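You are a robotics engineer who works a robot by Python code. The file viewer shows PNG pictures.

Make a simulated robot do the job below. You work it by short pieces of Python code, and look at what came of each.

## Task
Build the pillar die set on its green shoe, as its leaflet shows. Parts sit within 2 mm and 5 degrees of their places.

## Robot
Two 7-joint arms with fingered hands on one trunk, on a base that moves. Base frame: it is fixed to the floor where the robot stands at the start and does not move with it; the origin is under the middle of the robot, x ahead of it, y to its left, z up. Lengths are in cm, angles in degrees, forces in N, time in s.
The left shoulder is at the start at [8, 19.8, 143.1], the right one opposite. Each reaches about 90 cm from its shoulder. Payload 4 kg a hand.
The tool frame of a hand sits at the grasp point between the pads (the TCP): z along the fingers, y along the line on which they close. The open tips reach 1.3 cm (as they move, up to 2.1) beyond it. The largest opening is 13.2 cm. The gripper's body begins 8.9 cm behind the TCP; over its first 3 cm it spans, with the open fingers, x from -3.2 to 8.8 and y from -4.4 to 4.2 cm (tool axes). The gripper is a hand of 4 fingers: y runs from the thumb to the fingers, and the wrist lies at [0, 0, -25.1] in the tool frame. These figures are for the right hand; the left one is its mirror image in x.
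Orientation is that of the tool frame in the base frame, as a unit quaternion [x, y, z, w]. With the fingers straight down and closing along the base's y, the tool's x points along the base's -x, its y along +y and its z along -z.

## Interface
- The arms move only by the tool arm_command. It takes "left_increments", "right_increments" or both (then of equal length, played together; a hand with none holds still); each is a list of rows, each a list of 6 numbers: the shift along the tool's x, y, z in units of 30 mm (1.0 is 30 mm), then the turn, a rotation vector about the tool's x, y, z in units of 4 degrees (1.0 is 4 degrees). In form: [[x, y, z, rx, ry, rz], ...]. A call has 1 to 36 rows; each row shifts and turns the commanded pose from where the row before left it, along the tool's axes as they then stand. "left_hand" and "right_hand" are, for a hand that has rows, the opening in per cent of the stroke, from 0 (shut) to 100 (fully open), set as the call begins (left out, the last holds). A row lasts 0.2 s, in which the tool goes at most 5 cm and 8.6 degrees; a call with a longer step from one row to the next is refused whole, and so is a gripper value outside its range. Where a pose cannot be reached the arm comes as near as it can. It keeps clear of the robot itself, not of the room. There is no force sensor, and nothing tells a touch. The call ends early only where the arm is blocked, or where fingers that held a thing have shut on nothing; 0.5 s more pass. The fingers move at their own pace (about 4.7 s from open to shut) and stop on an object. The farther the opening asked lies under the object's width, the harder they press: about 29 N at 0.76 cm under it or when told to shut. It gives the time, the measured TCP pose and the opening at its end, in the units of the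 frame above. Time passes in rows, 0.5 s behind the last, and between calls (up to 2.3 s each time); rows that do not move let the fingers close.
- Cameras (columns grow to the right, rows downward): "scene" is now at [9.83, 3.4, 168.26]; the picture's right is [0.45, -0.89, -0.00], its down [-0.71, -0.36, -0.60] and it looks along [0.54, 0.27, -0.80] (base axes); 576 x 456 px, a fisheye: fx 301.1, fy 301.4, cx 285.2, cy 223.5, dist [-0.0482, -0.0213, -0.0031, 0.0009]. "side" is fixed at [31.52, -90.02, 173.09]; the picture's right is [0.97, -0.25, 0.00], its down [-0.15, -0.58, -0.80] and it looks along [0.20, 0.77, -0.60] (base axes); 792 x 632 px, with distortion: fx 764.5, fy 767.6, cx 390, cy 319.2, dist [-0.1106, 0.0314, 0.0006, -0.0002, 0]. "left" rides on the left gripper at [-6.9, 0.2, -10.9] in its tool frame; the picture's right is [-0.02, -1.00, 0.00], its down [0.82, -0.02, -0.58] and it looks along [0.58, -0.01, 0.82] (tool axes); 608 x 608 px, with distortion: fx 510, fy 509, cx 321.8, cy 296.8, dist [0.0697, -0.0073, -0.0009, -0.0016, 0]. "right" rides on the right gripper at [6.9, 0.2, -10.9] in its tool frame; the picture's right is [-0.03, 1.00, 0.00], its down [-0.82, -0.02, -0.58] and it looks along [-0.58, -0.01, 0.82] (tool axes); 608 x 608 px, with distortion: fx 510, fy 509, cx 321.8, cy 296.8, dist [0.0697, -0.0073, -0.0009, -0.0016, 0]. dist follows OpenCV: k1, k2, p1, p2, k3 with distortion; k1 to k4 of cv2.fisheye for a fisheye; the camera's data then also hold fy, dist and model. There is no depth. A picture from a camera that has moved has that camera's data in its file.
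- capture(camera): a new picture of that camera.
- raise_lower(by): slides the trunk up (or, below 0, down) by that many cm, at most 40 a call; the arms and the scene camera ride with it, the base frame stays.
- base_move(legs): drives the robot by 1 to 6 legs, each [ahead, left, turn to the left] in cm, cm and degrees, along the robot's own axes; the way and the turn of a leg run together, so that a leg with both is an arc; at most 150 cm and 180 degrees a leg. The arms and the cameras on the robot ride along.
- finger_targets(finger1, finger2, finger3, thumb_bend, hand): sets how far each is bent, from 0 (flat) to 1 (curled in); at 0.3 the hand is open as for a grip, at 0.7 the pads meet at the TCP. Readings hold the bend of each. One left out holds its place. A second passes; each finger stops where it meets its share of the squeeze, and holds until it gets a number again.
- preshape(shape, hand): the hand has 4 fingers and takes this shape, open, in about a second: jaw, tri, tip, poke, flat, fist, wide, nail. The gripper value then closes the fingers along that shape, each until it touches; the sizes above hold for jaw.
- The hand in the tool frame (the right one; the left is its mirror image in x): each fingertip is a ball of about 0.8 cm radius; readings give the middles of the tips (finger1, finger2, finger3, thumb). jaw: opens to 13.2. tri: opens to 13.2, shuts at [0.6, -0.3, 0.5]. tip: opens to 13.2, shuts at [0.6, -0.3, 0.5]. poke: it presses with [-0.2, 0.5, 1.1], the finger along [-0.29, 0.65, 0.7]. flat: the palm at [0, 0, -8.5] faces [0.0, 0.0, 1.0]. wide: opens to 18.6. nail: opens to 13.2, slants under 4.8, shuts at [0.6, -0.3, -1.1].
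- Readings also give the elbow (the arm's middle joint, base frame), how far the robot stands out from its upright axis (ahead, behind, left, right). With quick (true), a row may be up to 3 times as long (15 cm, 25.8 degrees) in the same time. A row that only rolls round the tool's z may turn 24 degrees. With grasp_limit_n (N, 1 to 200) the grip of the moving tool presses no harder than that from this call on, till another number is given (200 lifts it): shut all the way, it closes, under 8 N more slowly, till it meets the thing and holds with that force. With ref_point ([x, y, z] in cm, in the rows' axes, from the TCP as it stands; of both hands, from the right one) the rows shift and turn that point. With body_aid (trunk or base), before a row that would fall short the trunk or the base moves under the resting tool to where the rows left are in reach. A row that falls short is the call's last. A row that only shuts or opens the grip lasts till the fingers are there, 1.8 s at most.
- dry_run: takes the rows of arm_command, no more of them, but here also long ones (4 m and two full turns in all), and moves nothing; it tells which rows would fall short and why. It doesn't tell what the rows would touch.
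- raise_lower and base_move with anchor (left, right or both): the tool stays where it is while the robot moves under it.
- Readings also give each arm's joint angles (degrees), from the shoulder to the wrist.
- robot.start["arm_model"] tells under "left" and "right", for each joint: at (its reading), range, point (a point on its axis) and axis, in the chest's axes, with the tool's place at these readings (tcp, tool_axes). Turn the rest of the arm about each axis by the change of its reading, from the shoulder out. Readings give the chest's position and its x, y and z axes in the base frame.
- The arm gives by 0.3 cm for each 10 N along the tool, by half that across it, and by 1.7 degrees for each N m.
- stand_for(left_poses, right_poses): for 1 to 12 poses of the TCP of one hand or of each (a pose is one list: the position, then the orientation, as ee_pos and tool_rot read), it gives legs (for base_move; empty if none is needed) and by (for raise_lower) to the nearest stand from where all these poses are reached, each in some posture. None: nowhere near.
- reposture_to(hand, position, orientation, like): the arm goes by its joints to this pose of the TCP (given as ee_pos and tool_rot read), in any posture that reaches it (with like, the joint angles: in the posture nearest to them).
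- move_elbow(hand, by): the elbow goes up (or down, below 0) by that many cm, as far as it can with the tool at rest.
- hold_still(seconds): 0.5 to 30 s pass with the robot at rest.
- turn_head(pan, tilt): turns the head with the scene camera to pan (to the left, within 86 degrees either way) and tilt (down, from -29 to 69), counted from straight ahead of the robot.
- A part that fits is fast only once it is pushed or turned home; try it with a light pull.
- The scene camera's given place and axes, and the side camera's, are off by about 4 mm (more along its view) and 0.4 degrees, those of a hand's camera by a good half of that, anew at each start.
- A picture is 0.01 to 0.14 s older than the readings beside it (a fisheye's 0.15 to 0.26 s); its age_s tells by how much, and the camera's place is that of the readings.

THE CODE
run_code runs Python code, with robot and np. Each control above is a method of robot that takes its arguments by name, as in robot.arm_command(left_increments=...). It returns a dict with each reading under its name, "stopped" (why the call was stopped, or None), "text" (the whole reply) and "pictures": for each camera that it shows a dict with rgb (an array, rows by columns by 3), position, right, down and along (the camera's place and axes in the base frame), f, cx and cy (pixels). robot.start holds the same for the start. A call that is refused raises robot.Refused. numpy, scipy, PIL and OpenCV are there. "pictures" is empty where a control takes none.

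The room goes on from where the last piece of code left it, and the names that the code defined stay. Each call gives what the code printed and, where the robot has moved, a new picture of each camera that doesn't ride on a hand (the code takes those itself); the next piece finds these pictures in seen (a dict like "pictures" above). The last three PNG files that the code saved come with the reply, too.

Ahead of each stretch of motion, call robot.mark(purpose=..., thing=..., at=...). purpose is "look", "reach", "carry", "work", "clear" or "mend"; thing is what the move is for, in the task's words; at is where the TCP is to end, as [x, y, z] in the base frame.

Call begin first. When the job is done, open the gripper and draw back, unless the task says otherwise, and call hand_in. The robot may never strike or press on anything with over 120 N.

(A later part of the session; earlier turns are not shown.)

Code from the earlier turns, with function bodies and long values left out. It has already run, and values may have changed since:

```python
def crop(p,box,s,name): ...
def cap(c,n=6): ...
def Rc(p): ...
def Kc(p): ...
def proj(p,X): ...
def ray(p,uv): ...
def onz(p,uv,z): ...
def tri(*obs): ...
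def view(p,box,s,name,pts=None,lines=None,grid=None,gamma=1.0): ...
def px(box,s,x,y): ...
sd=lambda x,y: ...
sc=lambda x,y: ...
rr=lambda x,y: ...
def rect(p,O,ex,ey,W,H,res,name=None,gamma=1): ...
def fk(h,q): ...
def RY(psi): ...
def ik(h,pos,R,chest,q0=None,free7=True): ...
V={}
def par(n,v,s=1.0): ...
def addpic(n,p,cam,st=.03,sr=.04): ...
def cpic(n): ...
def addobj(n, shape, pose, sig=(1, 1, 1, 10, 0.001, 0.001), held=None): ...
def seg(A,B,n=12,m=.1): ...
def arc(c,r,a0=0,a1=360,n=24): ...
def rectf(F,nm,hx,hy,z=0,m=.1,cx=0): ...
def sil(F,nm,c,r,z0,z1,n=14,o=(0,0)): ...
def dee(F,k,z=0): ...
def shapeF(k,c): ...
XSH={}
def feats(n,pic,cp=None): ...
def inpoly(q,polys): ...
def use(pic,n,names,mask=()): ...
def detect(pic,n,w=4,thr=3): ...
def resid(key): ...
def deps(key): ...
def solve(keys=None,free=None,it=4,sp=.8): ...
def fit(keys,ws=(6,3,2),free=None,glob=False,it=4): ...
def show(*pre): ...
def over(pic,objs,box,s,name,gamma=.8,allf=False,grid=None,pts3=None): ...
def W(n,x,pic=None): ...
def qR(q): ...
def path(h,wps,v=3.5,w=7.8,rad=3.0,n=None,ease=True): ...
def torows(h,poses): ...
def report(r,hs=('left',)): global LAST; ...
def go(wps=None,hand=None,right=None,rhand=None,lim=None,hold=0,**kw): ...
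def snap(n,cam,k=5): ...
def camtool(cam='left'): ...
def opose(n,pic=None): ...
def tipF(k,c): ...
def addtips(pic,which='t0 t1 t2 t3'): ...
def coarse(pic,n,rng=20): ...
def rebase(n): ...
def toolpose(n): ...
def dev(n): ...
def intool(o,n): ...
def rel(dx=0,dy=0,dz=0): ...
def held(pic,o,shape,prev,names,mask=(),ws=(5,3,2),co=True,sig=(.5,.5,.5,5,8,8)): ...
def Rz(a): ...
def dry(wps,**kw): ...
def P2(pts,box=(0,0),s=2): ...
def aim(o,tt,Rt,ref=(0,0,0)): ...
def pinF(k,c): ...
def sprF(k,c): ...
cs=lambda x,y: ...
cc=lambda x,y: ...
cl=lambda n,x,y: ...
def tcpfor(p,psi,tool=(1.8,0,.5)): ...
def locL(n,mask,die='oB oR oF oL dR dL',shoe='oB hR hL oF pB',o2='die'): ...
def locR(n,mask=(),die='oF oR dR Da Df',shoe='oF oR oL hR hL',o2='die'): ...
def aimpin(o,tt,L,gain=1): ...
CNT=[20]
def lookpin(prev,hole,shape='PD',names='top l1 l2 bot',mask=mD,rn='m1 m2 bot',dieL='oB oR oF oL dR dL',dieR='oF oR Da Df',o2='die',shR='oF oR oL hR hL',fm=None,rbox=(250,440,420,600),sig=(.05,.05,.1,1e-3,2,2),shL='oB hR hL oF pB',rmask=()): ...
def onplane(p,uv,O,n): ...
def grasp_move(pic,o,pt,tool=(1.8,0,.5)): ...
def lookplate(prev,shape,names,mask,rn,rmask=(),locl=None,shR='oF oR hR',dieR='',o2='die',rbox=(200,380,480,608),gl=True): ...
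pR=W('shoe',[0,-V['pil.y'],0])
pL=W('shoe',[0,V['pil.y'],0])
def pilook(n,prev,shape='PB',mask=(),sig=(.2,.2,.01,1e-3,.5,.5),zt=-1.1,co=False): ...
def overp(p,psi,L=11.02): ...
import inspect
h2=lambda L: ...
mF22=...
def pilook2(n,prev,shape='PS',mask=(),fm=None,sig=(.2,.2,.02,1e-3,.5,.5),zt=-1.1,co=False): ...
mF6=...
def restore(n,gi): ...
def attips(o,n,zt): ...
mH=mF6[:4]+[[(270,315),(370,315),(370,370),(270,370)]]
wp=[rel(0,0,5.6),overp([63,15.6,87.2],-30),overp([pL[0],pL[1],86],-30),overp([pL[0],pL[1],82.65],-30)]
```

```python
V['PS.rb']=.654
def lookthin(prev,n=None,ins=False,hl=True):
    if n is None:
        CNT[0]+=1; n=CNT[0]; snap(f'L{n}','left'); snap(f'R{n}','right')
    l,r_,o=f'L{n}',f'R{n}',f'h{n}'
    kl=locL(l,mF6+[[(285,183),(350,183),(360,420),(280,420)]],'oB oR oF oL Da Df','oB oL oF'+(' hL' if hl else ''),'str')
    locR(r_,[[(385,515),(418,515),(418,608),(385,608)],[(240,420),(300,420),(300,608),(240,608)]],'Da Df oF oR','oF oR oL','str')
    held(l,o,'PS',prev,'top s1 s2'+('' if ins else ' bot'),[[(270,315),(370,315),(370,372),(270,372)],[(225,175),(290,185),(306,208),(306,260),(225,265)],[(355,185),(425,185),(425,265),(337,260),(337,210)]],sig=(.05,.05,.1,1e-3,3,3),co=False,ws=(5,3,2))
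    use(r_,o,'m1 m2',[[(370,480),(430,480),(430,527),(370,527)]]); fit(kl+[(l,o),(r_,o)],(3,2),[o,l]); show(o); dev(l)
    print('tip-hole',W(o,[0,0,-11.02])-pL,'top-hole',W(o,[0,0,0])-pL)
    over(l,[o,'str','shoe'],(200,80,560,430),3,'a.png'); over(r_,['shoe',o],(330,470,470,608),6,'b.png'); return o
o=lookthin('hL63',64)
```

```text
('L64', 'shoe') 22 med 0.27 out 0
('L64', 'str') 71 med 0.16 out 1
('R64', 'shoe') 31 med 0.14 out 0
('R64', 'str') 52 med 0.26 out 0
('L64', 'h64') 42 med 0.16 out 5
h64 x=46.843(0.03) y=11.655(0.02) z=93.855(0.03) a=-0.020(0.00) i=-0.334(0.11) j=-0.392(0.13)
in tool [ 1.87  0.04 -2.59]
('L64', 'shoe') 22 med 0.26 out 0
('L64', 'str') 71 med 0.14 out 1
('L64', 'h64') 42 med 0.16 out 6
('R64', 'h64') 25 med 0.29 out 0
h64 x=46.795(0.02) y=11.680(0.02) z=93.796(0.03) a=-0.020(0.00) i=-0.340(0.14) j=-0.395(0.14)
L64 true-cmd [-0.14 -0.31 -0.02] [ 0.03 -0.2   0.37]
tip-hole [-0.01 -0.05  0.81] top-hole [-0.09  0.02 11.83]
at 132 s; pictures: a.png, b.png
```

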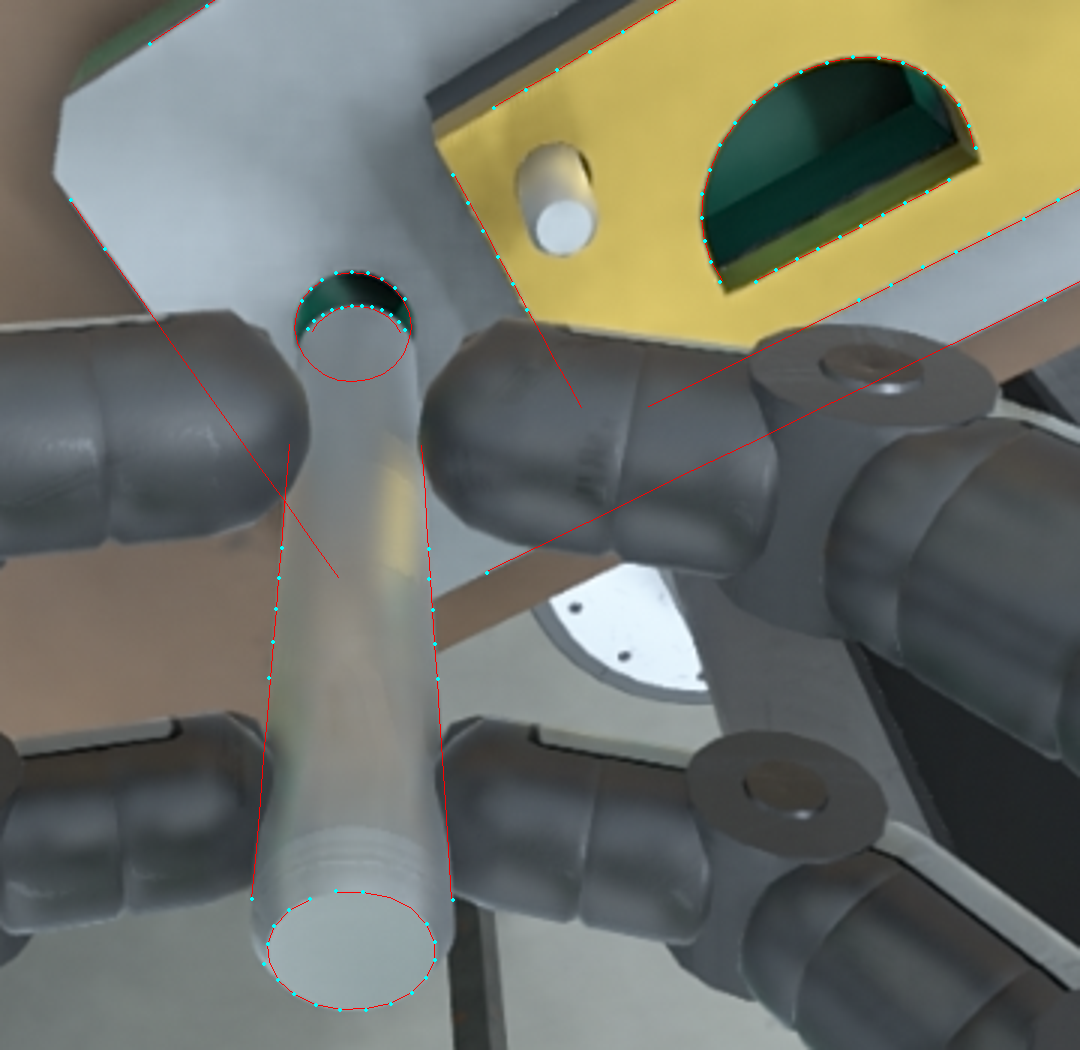

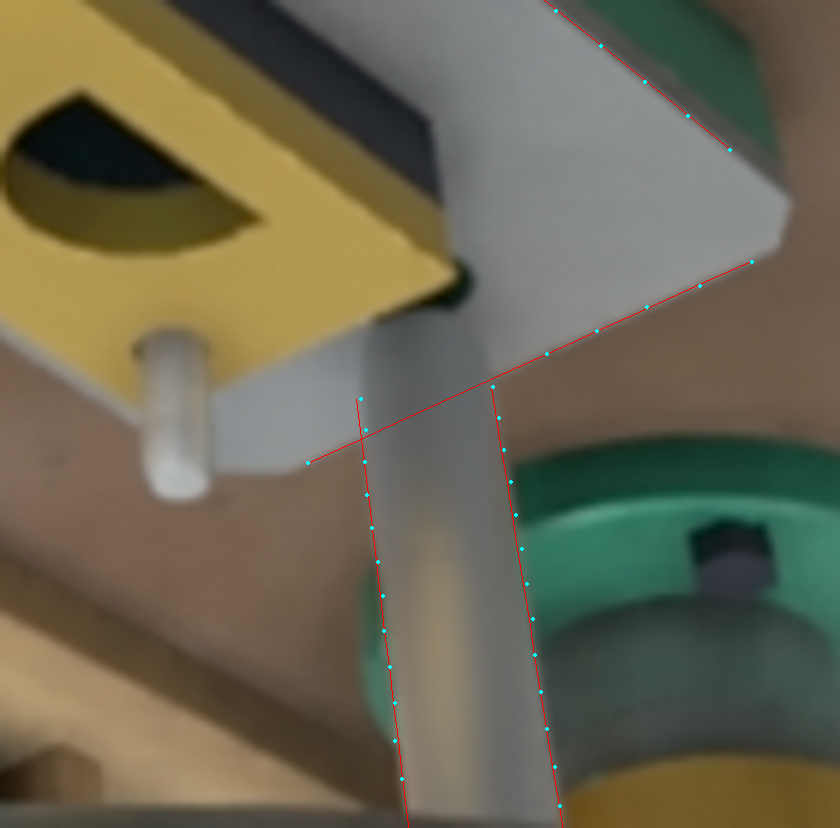

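```python
r=go([rel(0,.03,-.7)],v=.35)
o=lookthin(o,hl=False)
```

```text
rows 3
left t 133.6 pos [48.44 10.7  90.55] meas-cmd [-0.15 -0.34 -0.04] rot [ 0.08 -0.14  0.2 ] gap 0.82 stop None
   q [-18.7, -44.8, 65.9, 83.7, 48.4, -132.2, 127.4] chest [13.85, -0.01, 137.59] tips [[-1.86, 1.19, -1.11], [1.78, 1.25, -1.11], [1.79, -1.35, -0.95], [-1.8, -1.12, -1.04]]
L65 cam in tool [ -6.91   0.1  -10.78] [-0.0272 -0.9996 -0.0007  0.8164 -0.0218 -0.5771  0.5769 -0.0163  0.8167]
R65 cam in tool [  6.83   0.33 -10.97] [-0.0269  0.9996  0.0025 -0.816  -0.0205 -0.5777 -0.5775 -0.0176  0.8162]
('L65', 'shoe') 14 med 0.18 out 0
('L65', 'str') 68 med 0.15 out 1
('R65', 'shoe') 31 med 0.14 out 0
('R65', 'str') 52 med 0.33 out 0
('L65', 'h65') 43 med 0.25 out 6
h65 x=46.793(0.03) y=11.636(0.02) z=93.096(0.03) a=-0.100(0.00) i=-0.004(0.11) j=-0.682(0.13)
in tool [ 1.9   0.03 -2.56]
('L65', 'shoe') 14 med 0.22 out 0
('L65', 'str') 68 med 0.16 out 1
('L65', 'h65') 43 med 0.29 out 5
('R65', 'h65') 26 med 0.40 out 2
h65 x=46.748(0.02) y=11.658(0.02) z=93.045(0.03) a=-0.100(0.00) i=-0.019(0.13) j=-0.732(0.14)
L65 true-cmd [-0.16 -0.37 -0.05] [ 0.12 -0.19  0.31]
tip-hole [ 0.01 -0.01  0.06] top-hole [-0.14 -0.01 11.07]
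at 134 s; pictures: scene, side, a.png, b.png
```

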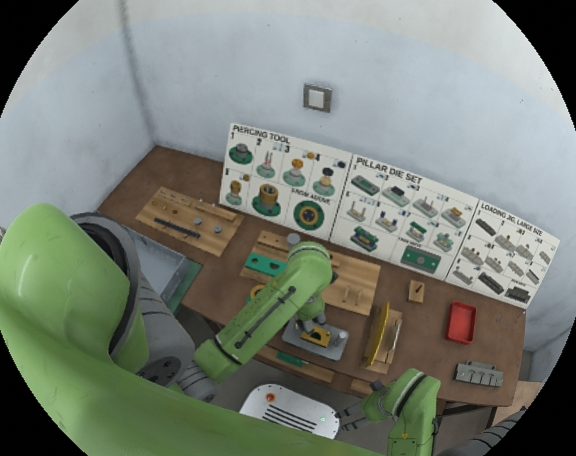

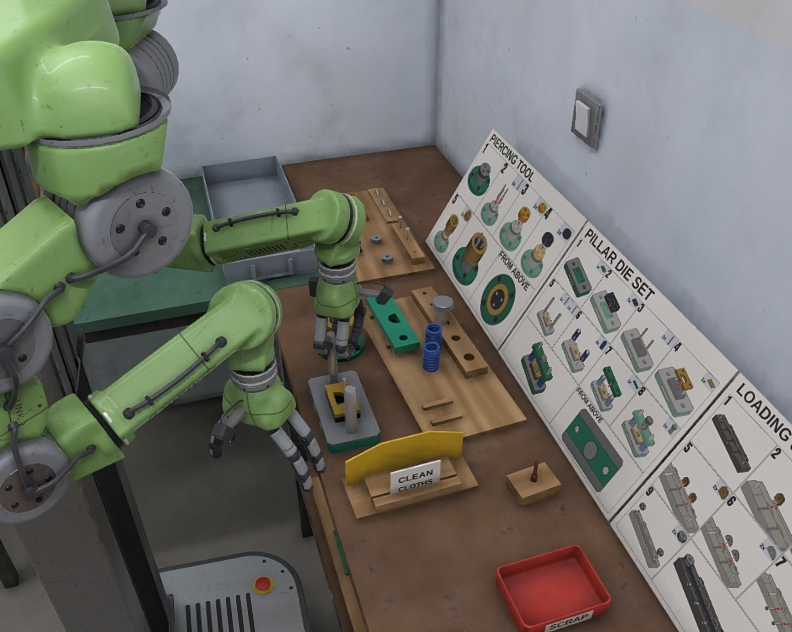

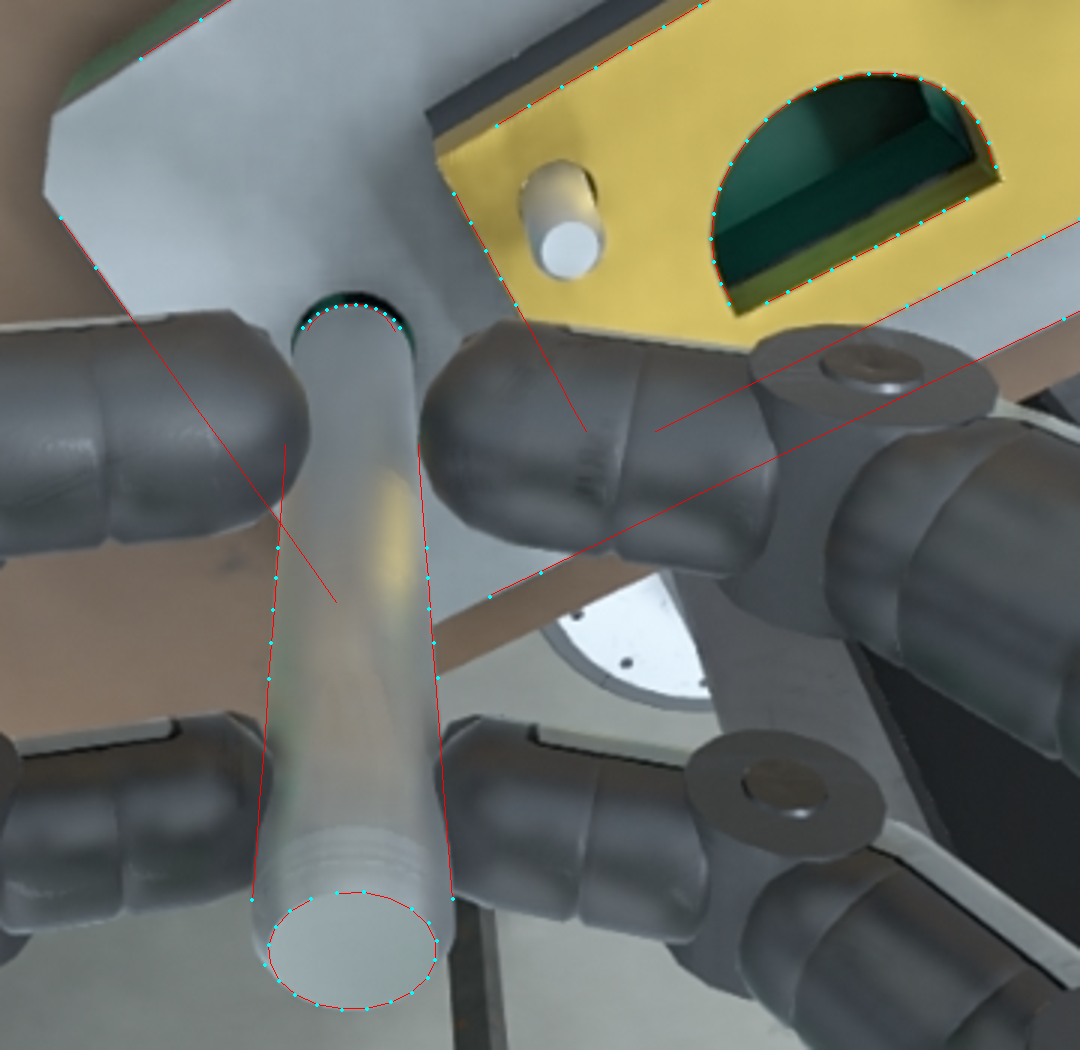

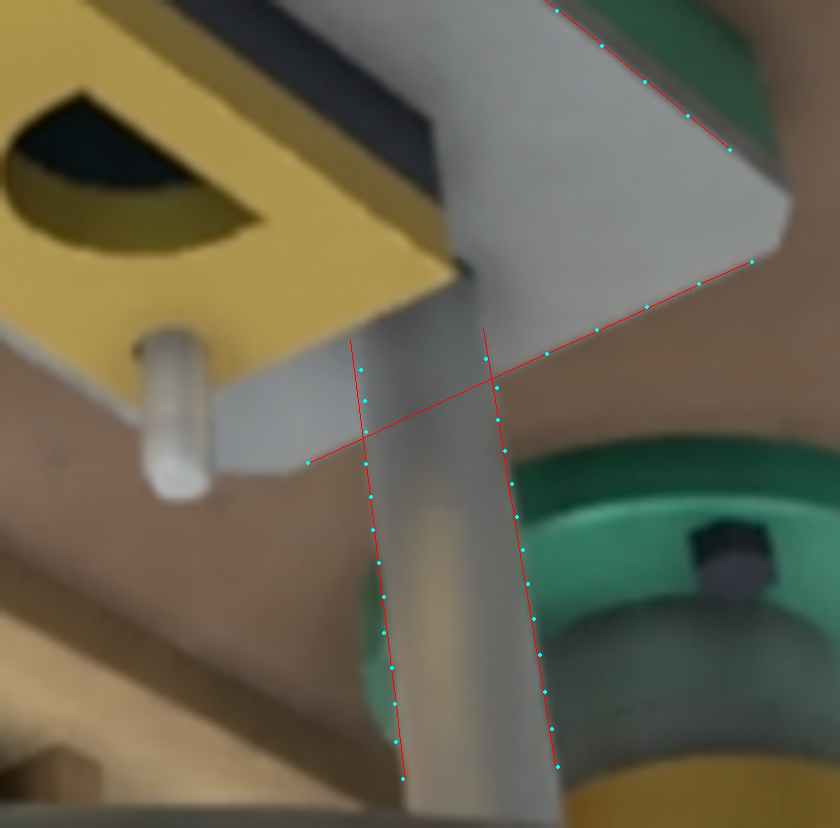

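```python
r=go([rel(.03,0,-.8)],v=.2)
o=lookthin(o,ins=True,hl=False)
dz=(W(o,[0,0,-11.02])-pL)[2]; tp_=W(o,[0,0,0])-pL
if dz<-.6 and np.hypot(*tp_[:2])<.25:
    w=rel(-.5*tp_[0],-.5*tp_[1],-(1.77+dz)-.2); robot.mark(purpose='work',thing='thin pillar',at=list(w[0]))
    r=go([w],v=.3,hold=1); o=lookthin(o,ins=True,hl=False)
```

```text
rows 6
left t 135.2 pos [48.46 10.67 89.87] meas-cmd [-0.16 -0.37  0.08] rot [ 0.08 -0.14  0.34] gap 0.83 stop None
   q [-18.7, -44.1, 64.7, 83.4, 47.4, -130.7, 126.4] chest [13.85, -0.01, 137.59] tips [[-1.86, 1.19, -1.11], [1.78, 1.25, -1.11], [1.8, -1.32, -1.09], [-1.8, -1.12, -1.04]]
L66 cam in tool [ -6.83   0.23 -10.87] [-0.0227 -0.9997 -0.0013  0.8167 -0.0178 -0.5769  0.5767 -0.0141  0.8168]
R66 cam in tool [  6.83   0.34 -10.97] [-0.0269  0.9996  0.0025 -0.816  -0.0205 -0.5777 -0.5775 -0.0176  0.8162]
('L66', 'shoe') 13 med 0.16 out 0
('L66', 'str') 57 med 0.17 out 1
('R66', 'shoe') 31 med 0.11 out 0
('R66', 'str') 52 med 0.27 out 0
('L66', 'h66') 31 med 0.16 out 1
h66 x=46.831(0.03) y=11.655(0.02) z=92.364(0.03) a=-0.157(0.00) i=-0.009(0.35) j=-0.379(0.58)
in tool [ 1.92  0.04 -2.55]
('L66', 'shoe') 13 med 0.13 out 0
('L66', 'str') 57 med 0.16 out 1
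('L66', 'h66') 31 med 0.14 out 1
('R66', 'h66') 23 med 0.38 out 0
h66 x=46.836(0.03) y=11.650(0.02) z=92.368(0.03) a=-0.157(0.00) i=0.051(0.18) j=-0.240(0.23)
L66 true-cmd [-0.14 -0.37  0.03] [ 0.06 -0.24  0.26]
tip-hole [-0.   -0.   -0.62] top-hole [-0.05 -0.01 10.4 ]
rows 8
left t 136.9 pos [48.66 10.73 88.76] meas-cmd [ 0.02 -0.32  0.32] rot [ 0.19 -0.17  0.34] gap 0.83 stop None
   q [-18.7, -43.0, 62.7, 82.8, 45.7, -128.2, 124.9] chest [13.83, -0.05, 137.55] tips [[-1.86, 1.19, -1.11], [1.78, 1.25, -1.11], [1.8, -1.32, -1.09], [-1.8, -1.12, -1.04]]
L67 cam in tool [ -6.75   0.04 -10.81] [-0.0235 -0.9997 -0.0002  0.8158 -0.019  -0.578   0.5778 -0.0137  0.8161]
R67 cam in tool [  6.82   0.22 -11.11] [-0.0269  0.9996  0.002  -0.8168 -0.0208 -0.5766 -0.5763 -0.0172  0.8171]
('L67', 'shoe') 15 med 0.21 out 0
('L67', 'str') 41 med 0.14 out 0
('R67', 'shoe') 31 med 0.15 out 0
('R67', 'str') 52 med 0.33 out 0
('L67', 'h67') 32 med 0.17 out 1
h67 x=46.901(0.03) y=11.561(0.02) z=91.268(0.03) a=-0.151(0.00) i=0.758(0.35) j=0.433(0.59)
in tool [ 1.89  0.03 -2.59]
('L67', 'shoe') 15 med 0.21 out 0
('L67', 'str') 41 med 0.13 out 0
('L67', 'h67') 32 med 0.16 out 1
('R67', 'h67') 17 med 0.28 out 0
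h67 x=46.911(0.03) y=11.556(0.02) z=91.279(0.03) a=-0.151(0.00) i=0.464(0.19) j=-0.032(0.25)
L67 true-cmd [-0.11 -0.44  0.23] [ 0.24 -0.25  0.27]
tip-hole [ 0.03 -0.02 -1.71] top-hole [ 0.03 -0.11  9.31]
at 137 s; pictures: scene, side, a.png, b.png
```

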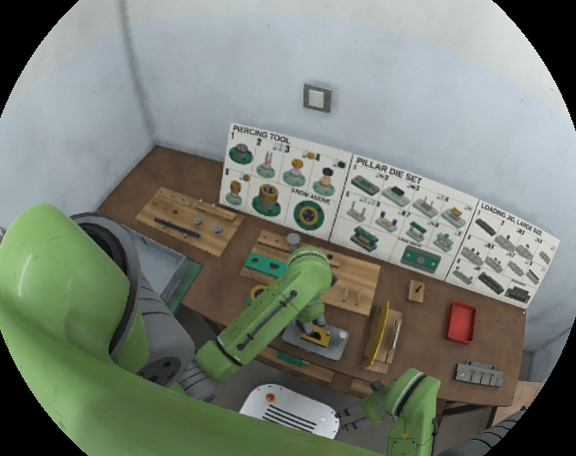

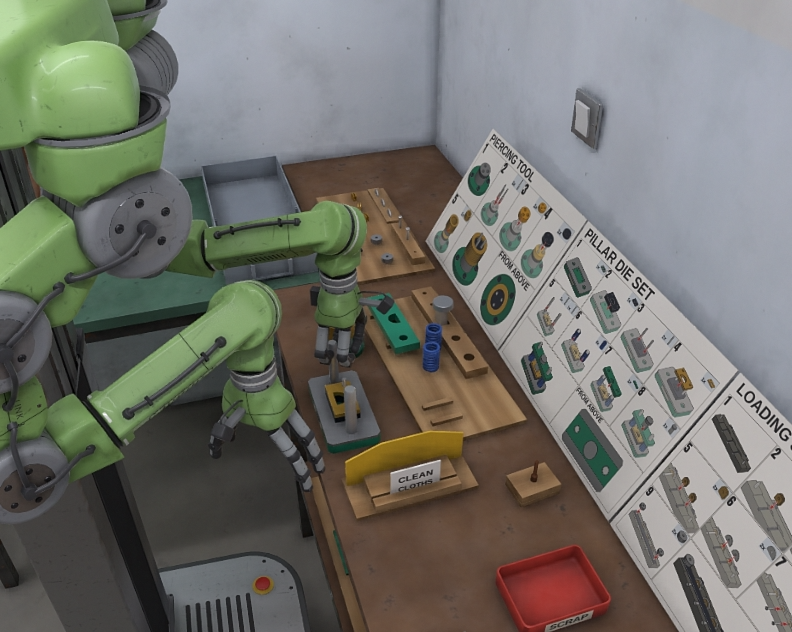

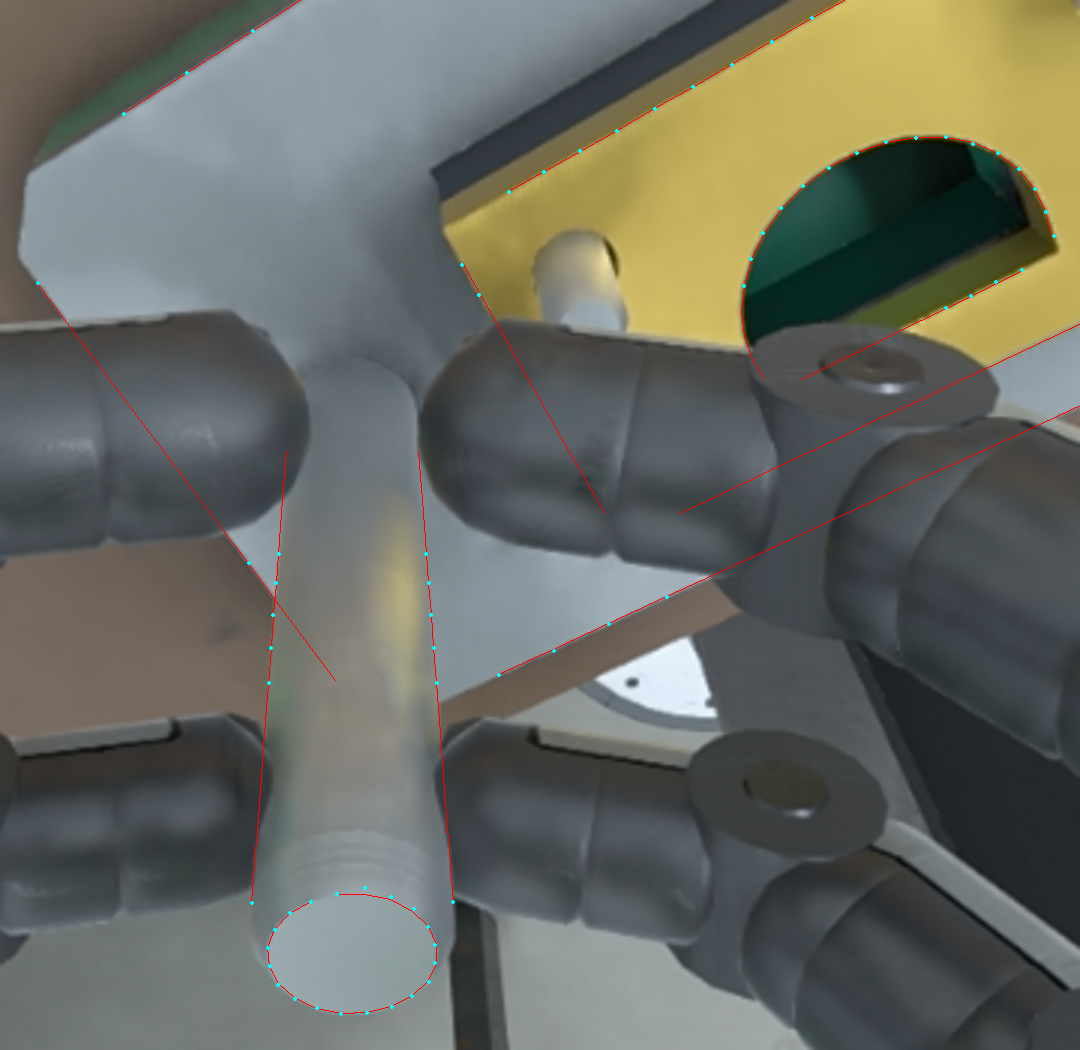

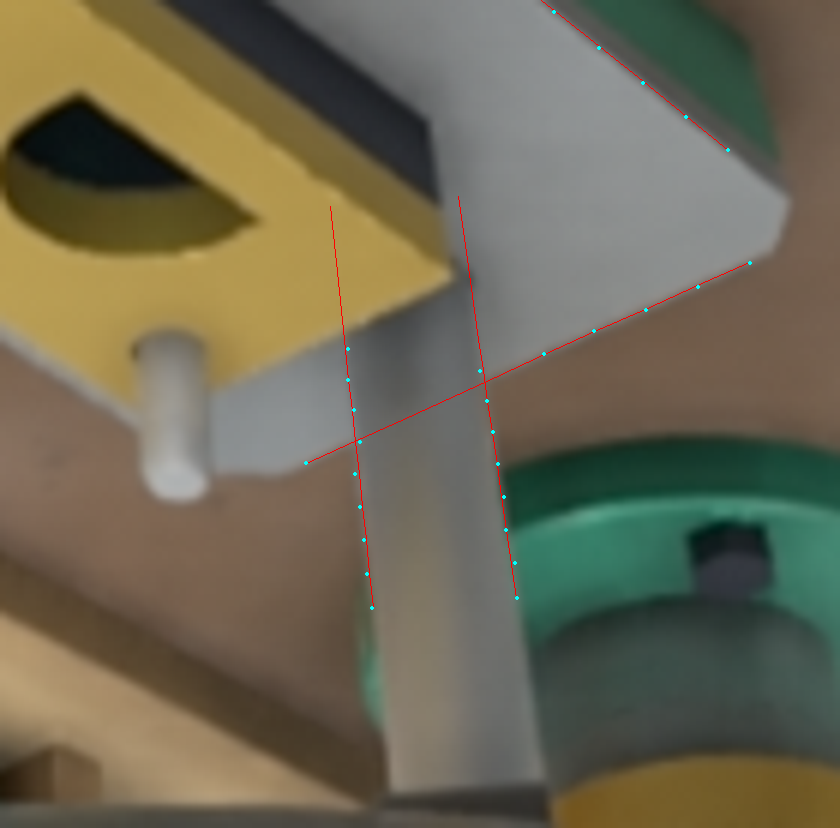

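```python
addobj('spA','SP',[65.24,12.6,85.6,0],sig=(.5,.5,.3,1e-3,1e-3,1e-3)); addobj('spB','SP',[67.4,18.3,85.6,0],sig=(.5,.5,.3,1e-3,1e-3,1e-3))
over('L57',['spA','spB'],(330,200,560,340),5,'a.png',allf=True)
over('L9',['spA','spB'],(290,370,480,608),4,'b.png',allf=True)
over('L7',['spA','spB'],(0,0,608,608),2,'c.png',allf=True)
```

```text
at 137 s; pictures: a.png, b.png, c.png
```

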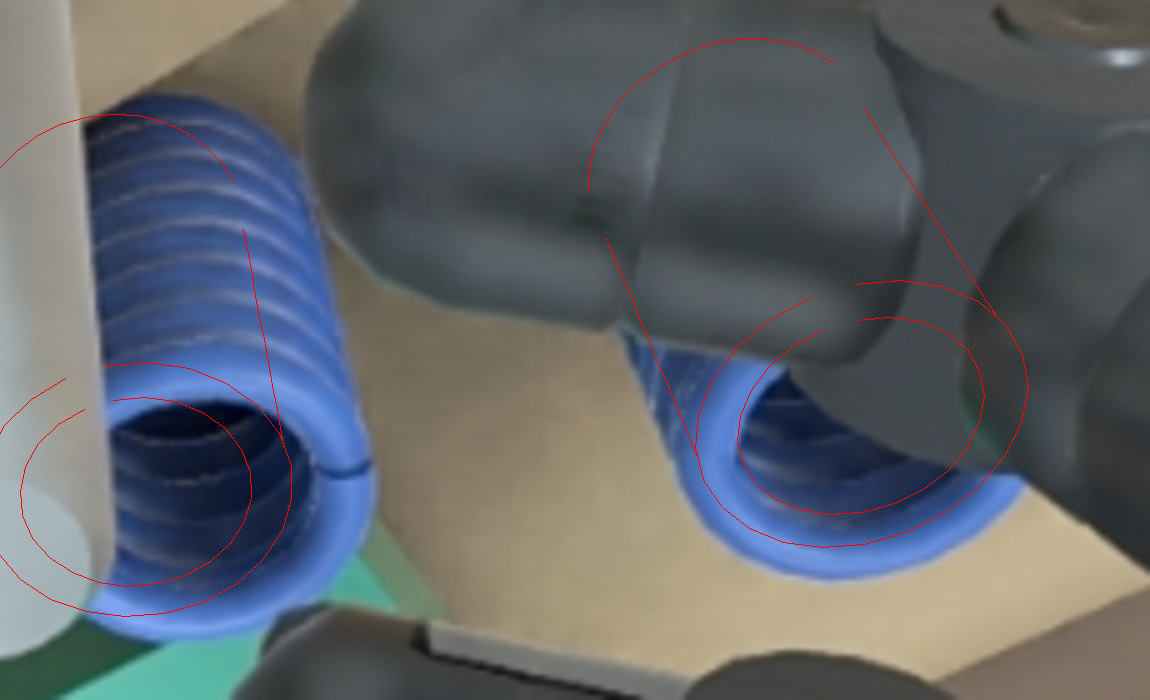

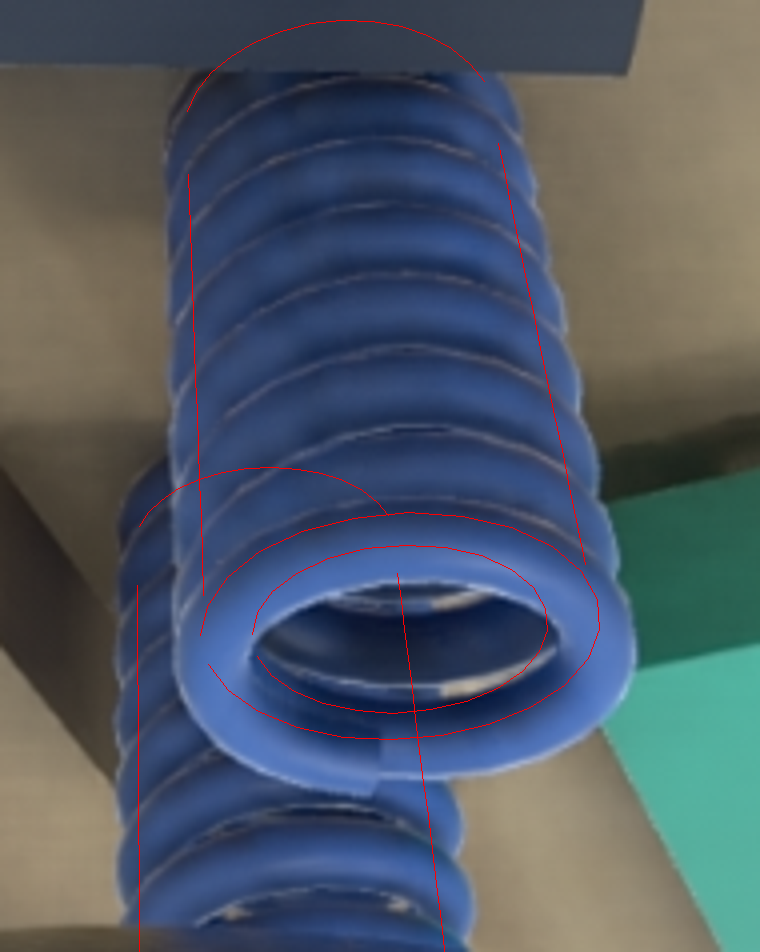

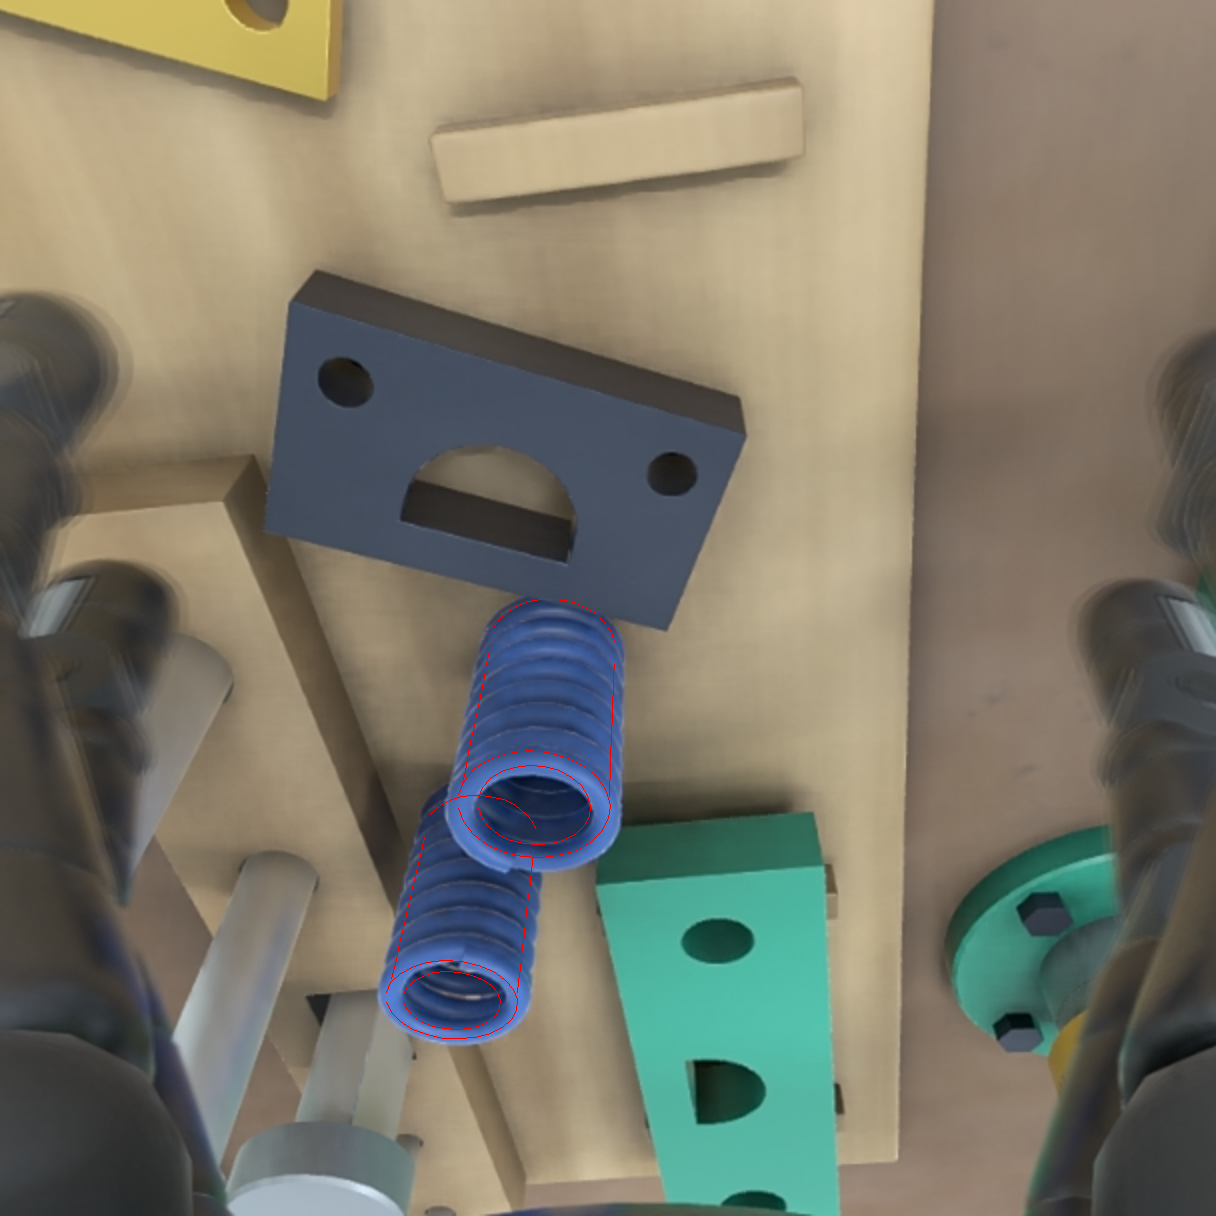

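```python
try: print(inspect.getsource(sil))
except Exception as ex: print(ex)
print(arc((0,0,0),1.,0,90,3), type(arc((0,0,0),1.,0,90,3)))
def torus_sil(c,Rm,w,z,a0,a1,n,outer=True):
    ph=np.radians(np.linspace(a0,a1,n)); e=np.c_[np.cos(ph),np.sin(ph),0*ph]; q=Rm*e+[0,0,z]; t=np.c_[-np.sin(ph),np.cos(ph),0*ph]
    nn=np.cross(t,q-np.array(c)); nn/=np.linalg.norm(nn,axis=1)[:,None]; nn*=np.sign((nn*e).sum(1))[:,None]*(1 if outer else -1); return q+w*nn
def sprF2(k,c):
    F={}; r_,ri,L=V[k+'.r'],V[k+'.ri'],V[k+'.L']; w=(r_-ri)/2; Rm=r_-w
    a=sil(F,'s',c,r_-.025,-.6,-L+.5,16)
    F['to']=torus_sil(c,Rm,w,-w,a+90,a+270,18); F['ti']=torus_sil(c,Rm,w,-w,a-80,a+80,14,False); F['tf']=torus_sil(c,Rm,w,-w,a+100,a+260,12,False)
    F['bot']=torus_sil(c,Rm,w,-L+w,a-75,a+75,14); return F
XSH['SP']=sprF2; par('SP.r',1.52,.1); par('SP.ri',1.03,.1); par('SP.L',4.9,.3)
addobj('spA','SP',[65.2,12.7,85.7,0],sig=(.5,.5,.3,1e-3,1e-3,1e-3)); addobj('spB','SP',[67.1,17.8,85.7,0],sig=(.5,.5,.3,1e-3,1e-3,1e-3))
pm=[[(280,150),(354,150),(360,420),(280,420)]]
use('L57','spA','to ti tf s1 s2',mF22); use('L57','spB','to ti tf s1 s2 bot',mF22+pm)
use('L58','spA','to ti tf s1 s2',mF22); use('L58','spB','ti s1 s2 bot',mF22+pm)
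use('L7','spA','to ti tf s1 s2 bot',[[(190,392),(228,392),(235,420),(272,430),(272,450),(190,450)]]); use('L7','spB','to ti tf s1 s2',[[(220,290),(320,290),(320,438),(220,438)]])
use('L9','spA','to ti tf s1 s2',[[(315,480),(338,480),(338,550),(410,560),(410,608),(315,608)]])
ks=[(n,s) for n in('L57','L58','L7') for s in('spA','spB')]+[('L9','spA')]
fit(ks,(7,5,3,2),['spA','spB','SP']); show('spA'); show('spB'); show('SP')
over('L57',['spA','spB'],(330,200,560,340),5,'a.png'); over('L9',['spA'],(290,370,480,608),4,'b.png'); over('L7',['spA','spB'],(170,280,340,540),4,'c.png')
```

```text
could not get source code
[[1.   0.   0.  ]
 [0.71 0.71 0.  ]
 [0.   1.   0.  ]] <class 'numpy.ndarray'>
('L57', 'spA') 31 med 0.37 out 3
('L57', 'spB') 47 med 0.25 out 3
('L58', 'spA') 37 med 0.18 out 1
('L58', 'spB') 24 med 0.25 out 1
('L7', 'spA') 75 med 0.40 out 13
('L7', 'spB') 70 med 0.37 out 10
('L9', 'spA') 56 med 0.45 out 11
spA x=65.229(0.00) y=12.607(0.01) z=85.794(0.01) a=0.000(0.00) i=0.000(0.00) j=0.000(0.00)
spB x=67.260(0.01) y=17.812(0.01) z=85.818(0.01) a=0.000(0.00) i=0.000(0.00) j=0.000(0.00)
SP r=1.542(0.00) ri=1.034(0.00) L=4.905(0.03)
at 137 s; pictures: a.png, b.png, c.png
```

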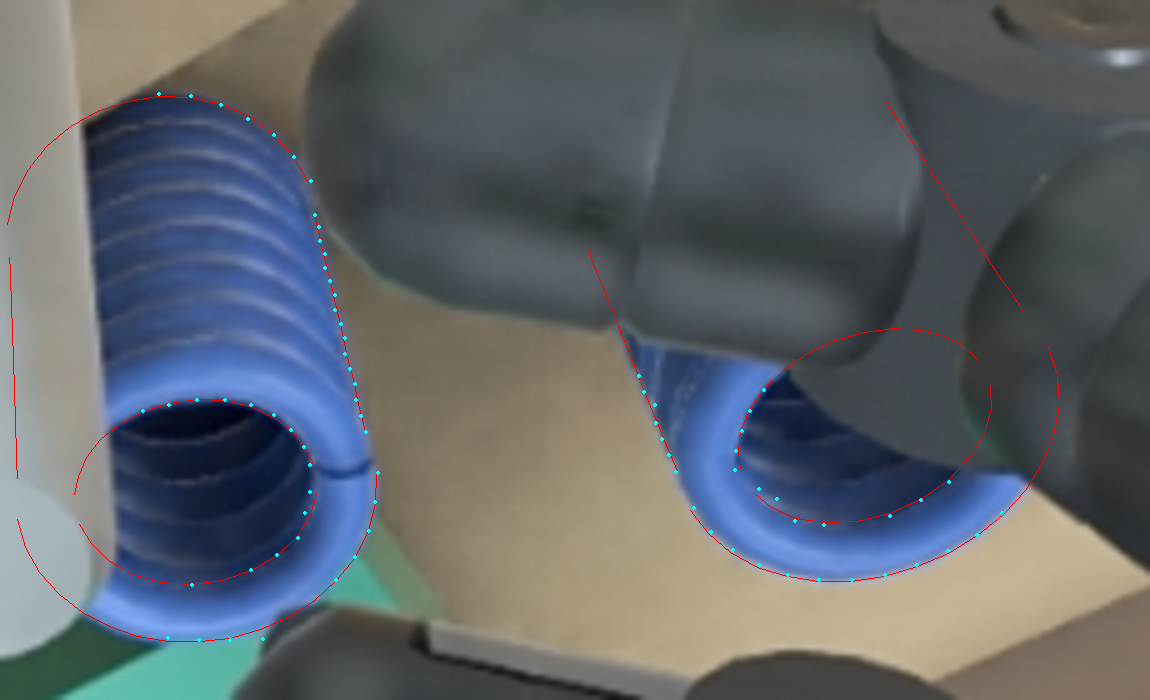

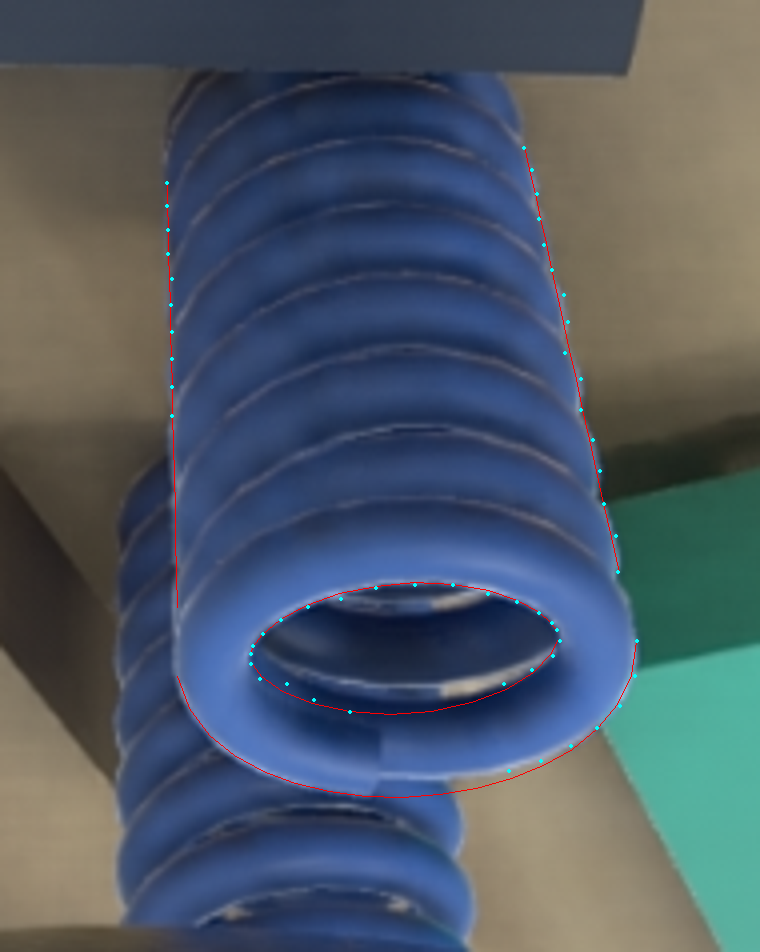

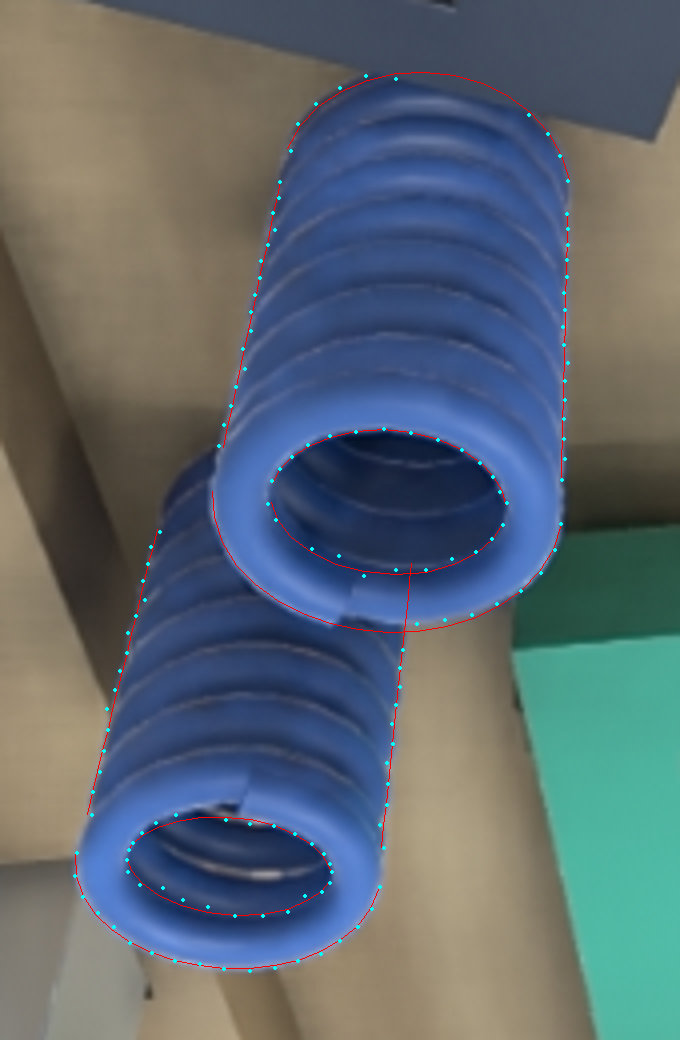

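```python
par('SP.L',5.0,.03); print(W('dwL',[0,0,0])-pL,W('dwR',[0,0,0])-pR)
addobj('plL','PS',[pL[0],pL[1],91.23,0,0,0],sig=(.1,.1,.03,1e-3,.6,.6))
tg=tcpfor([65.23,12.61,85.8],-105,(0,0,-2.25))+np.array([.03,.2,.12])
wp=[rel(0,0,6),([57,12,94],-75),(tg+[0,0,6],-105),(tg,-105)]
dry(wp,v=3,rad=2)
robot.mark(purpose='clear',thing='thin pillar',at=list(rel(0,0,5)[0]))
r=go([rel(0,.05,.2)],hand=26,hold=4)
robot.mark(purpose='reach',thing='spring',at=list(tg))
r=go(wp,v=3,rad=2)
snap('L68','left'); CNT[0]=68
over('L68',['spA','spB','tp0'],(0,0,608,608),2,'a.png',allf=True)
```

```text
[ 1.25 -3.37  3.41] [0.95 3.46 3.43]
rows 5
left t 138.9 pos [48.47 10.76 88.59] meas-cmd [-0.17 -0.34 -0.05] rot [ 0.08 -0.14  0.34] gap 3.16 stop None
   q [-18.6, -43.1, 62.6, 82.8, 45.7, -128.1, 124.7] chest [13.88, -0.04, 137.54] tips [[-1.8, 2.5, -1.15], [1.83, 2.53, -0.98], [1.79, -2.54, -1.09], [-1.76, -2.52, -1.1]]
rows 16
left t 142.7 pos [65.18 12.69 83.57] meas-cmd [-0.08 -0.12 -0.1 ] rot [0.04 0.32 0.05] gap 3.16 stop None
   q [-9.2, 4.3, 28.2, 64.3, 40.8, -119.8, 35.1] chest [13.96, -0.08, 137.64] tips [[-1.8, 2.5, -1.15], [1.83, 2.53, -0.98], [1.79, -2.54, -1.09], [-1.76, -2.52, -1.1]]
L68 cam in tool [ -6.94   0.2  -10.87] [-0.0253 -0.9997 -0.0006  0.8162 -0.0203 -0.5774  0.5772 -0.0151  0.8165]
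at 143 s; pictures: scene, side, a.png
```

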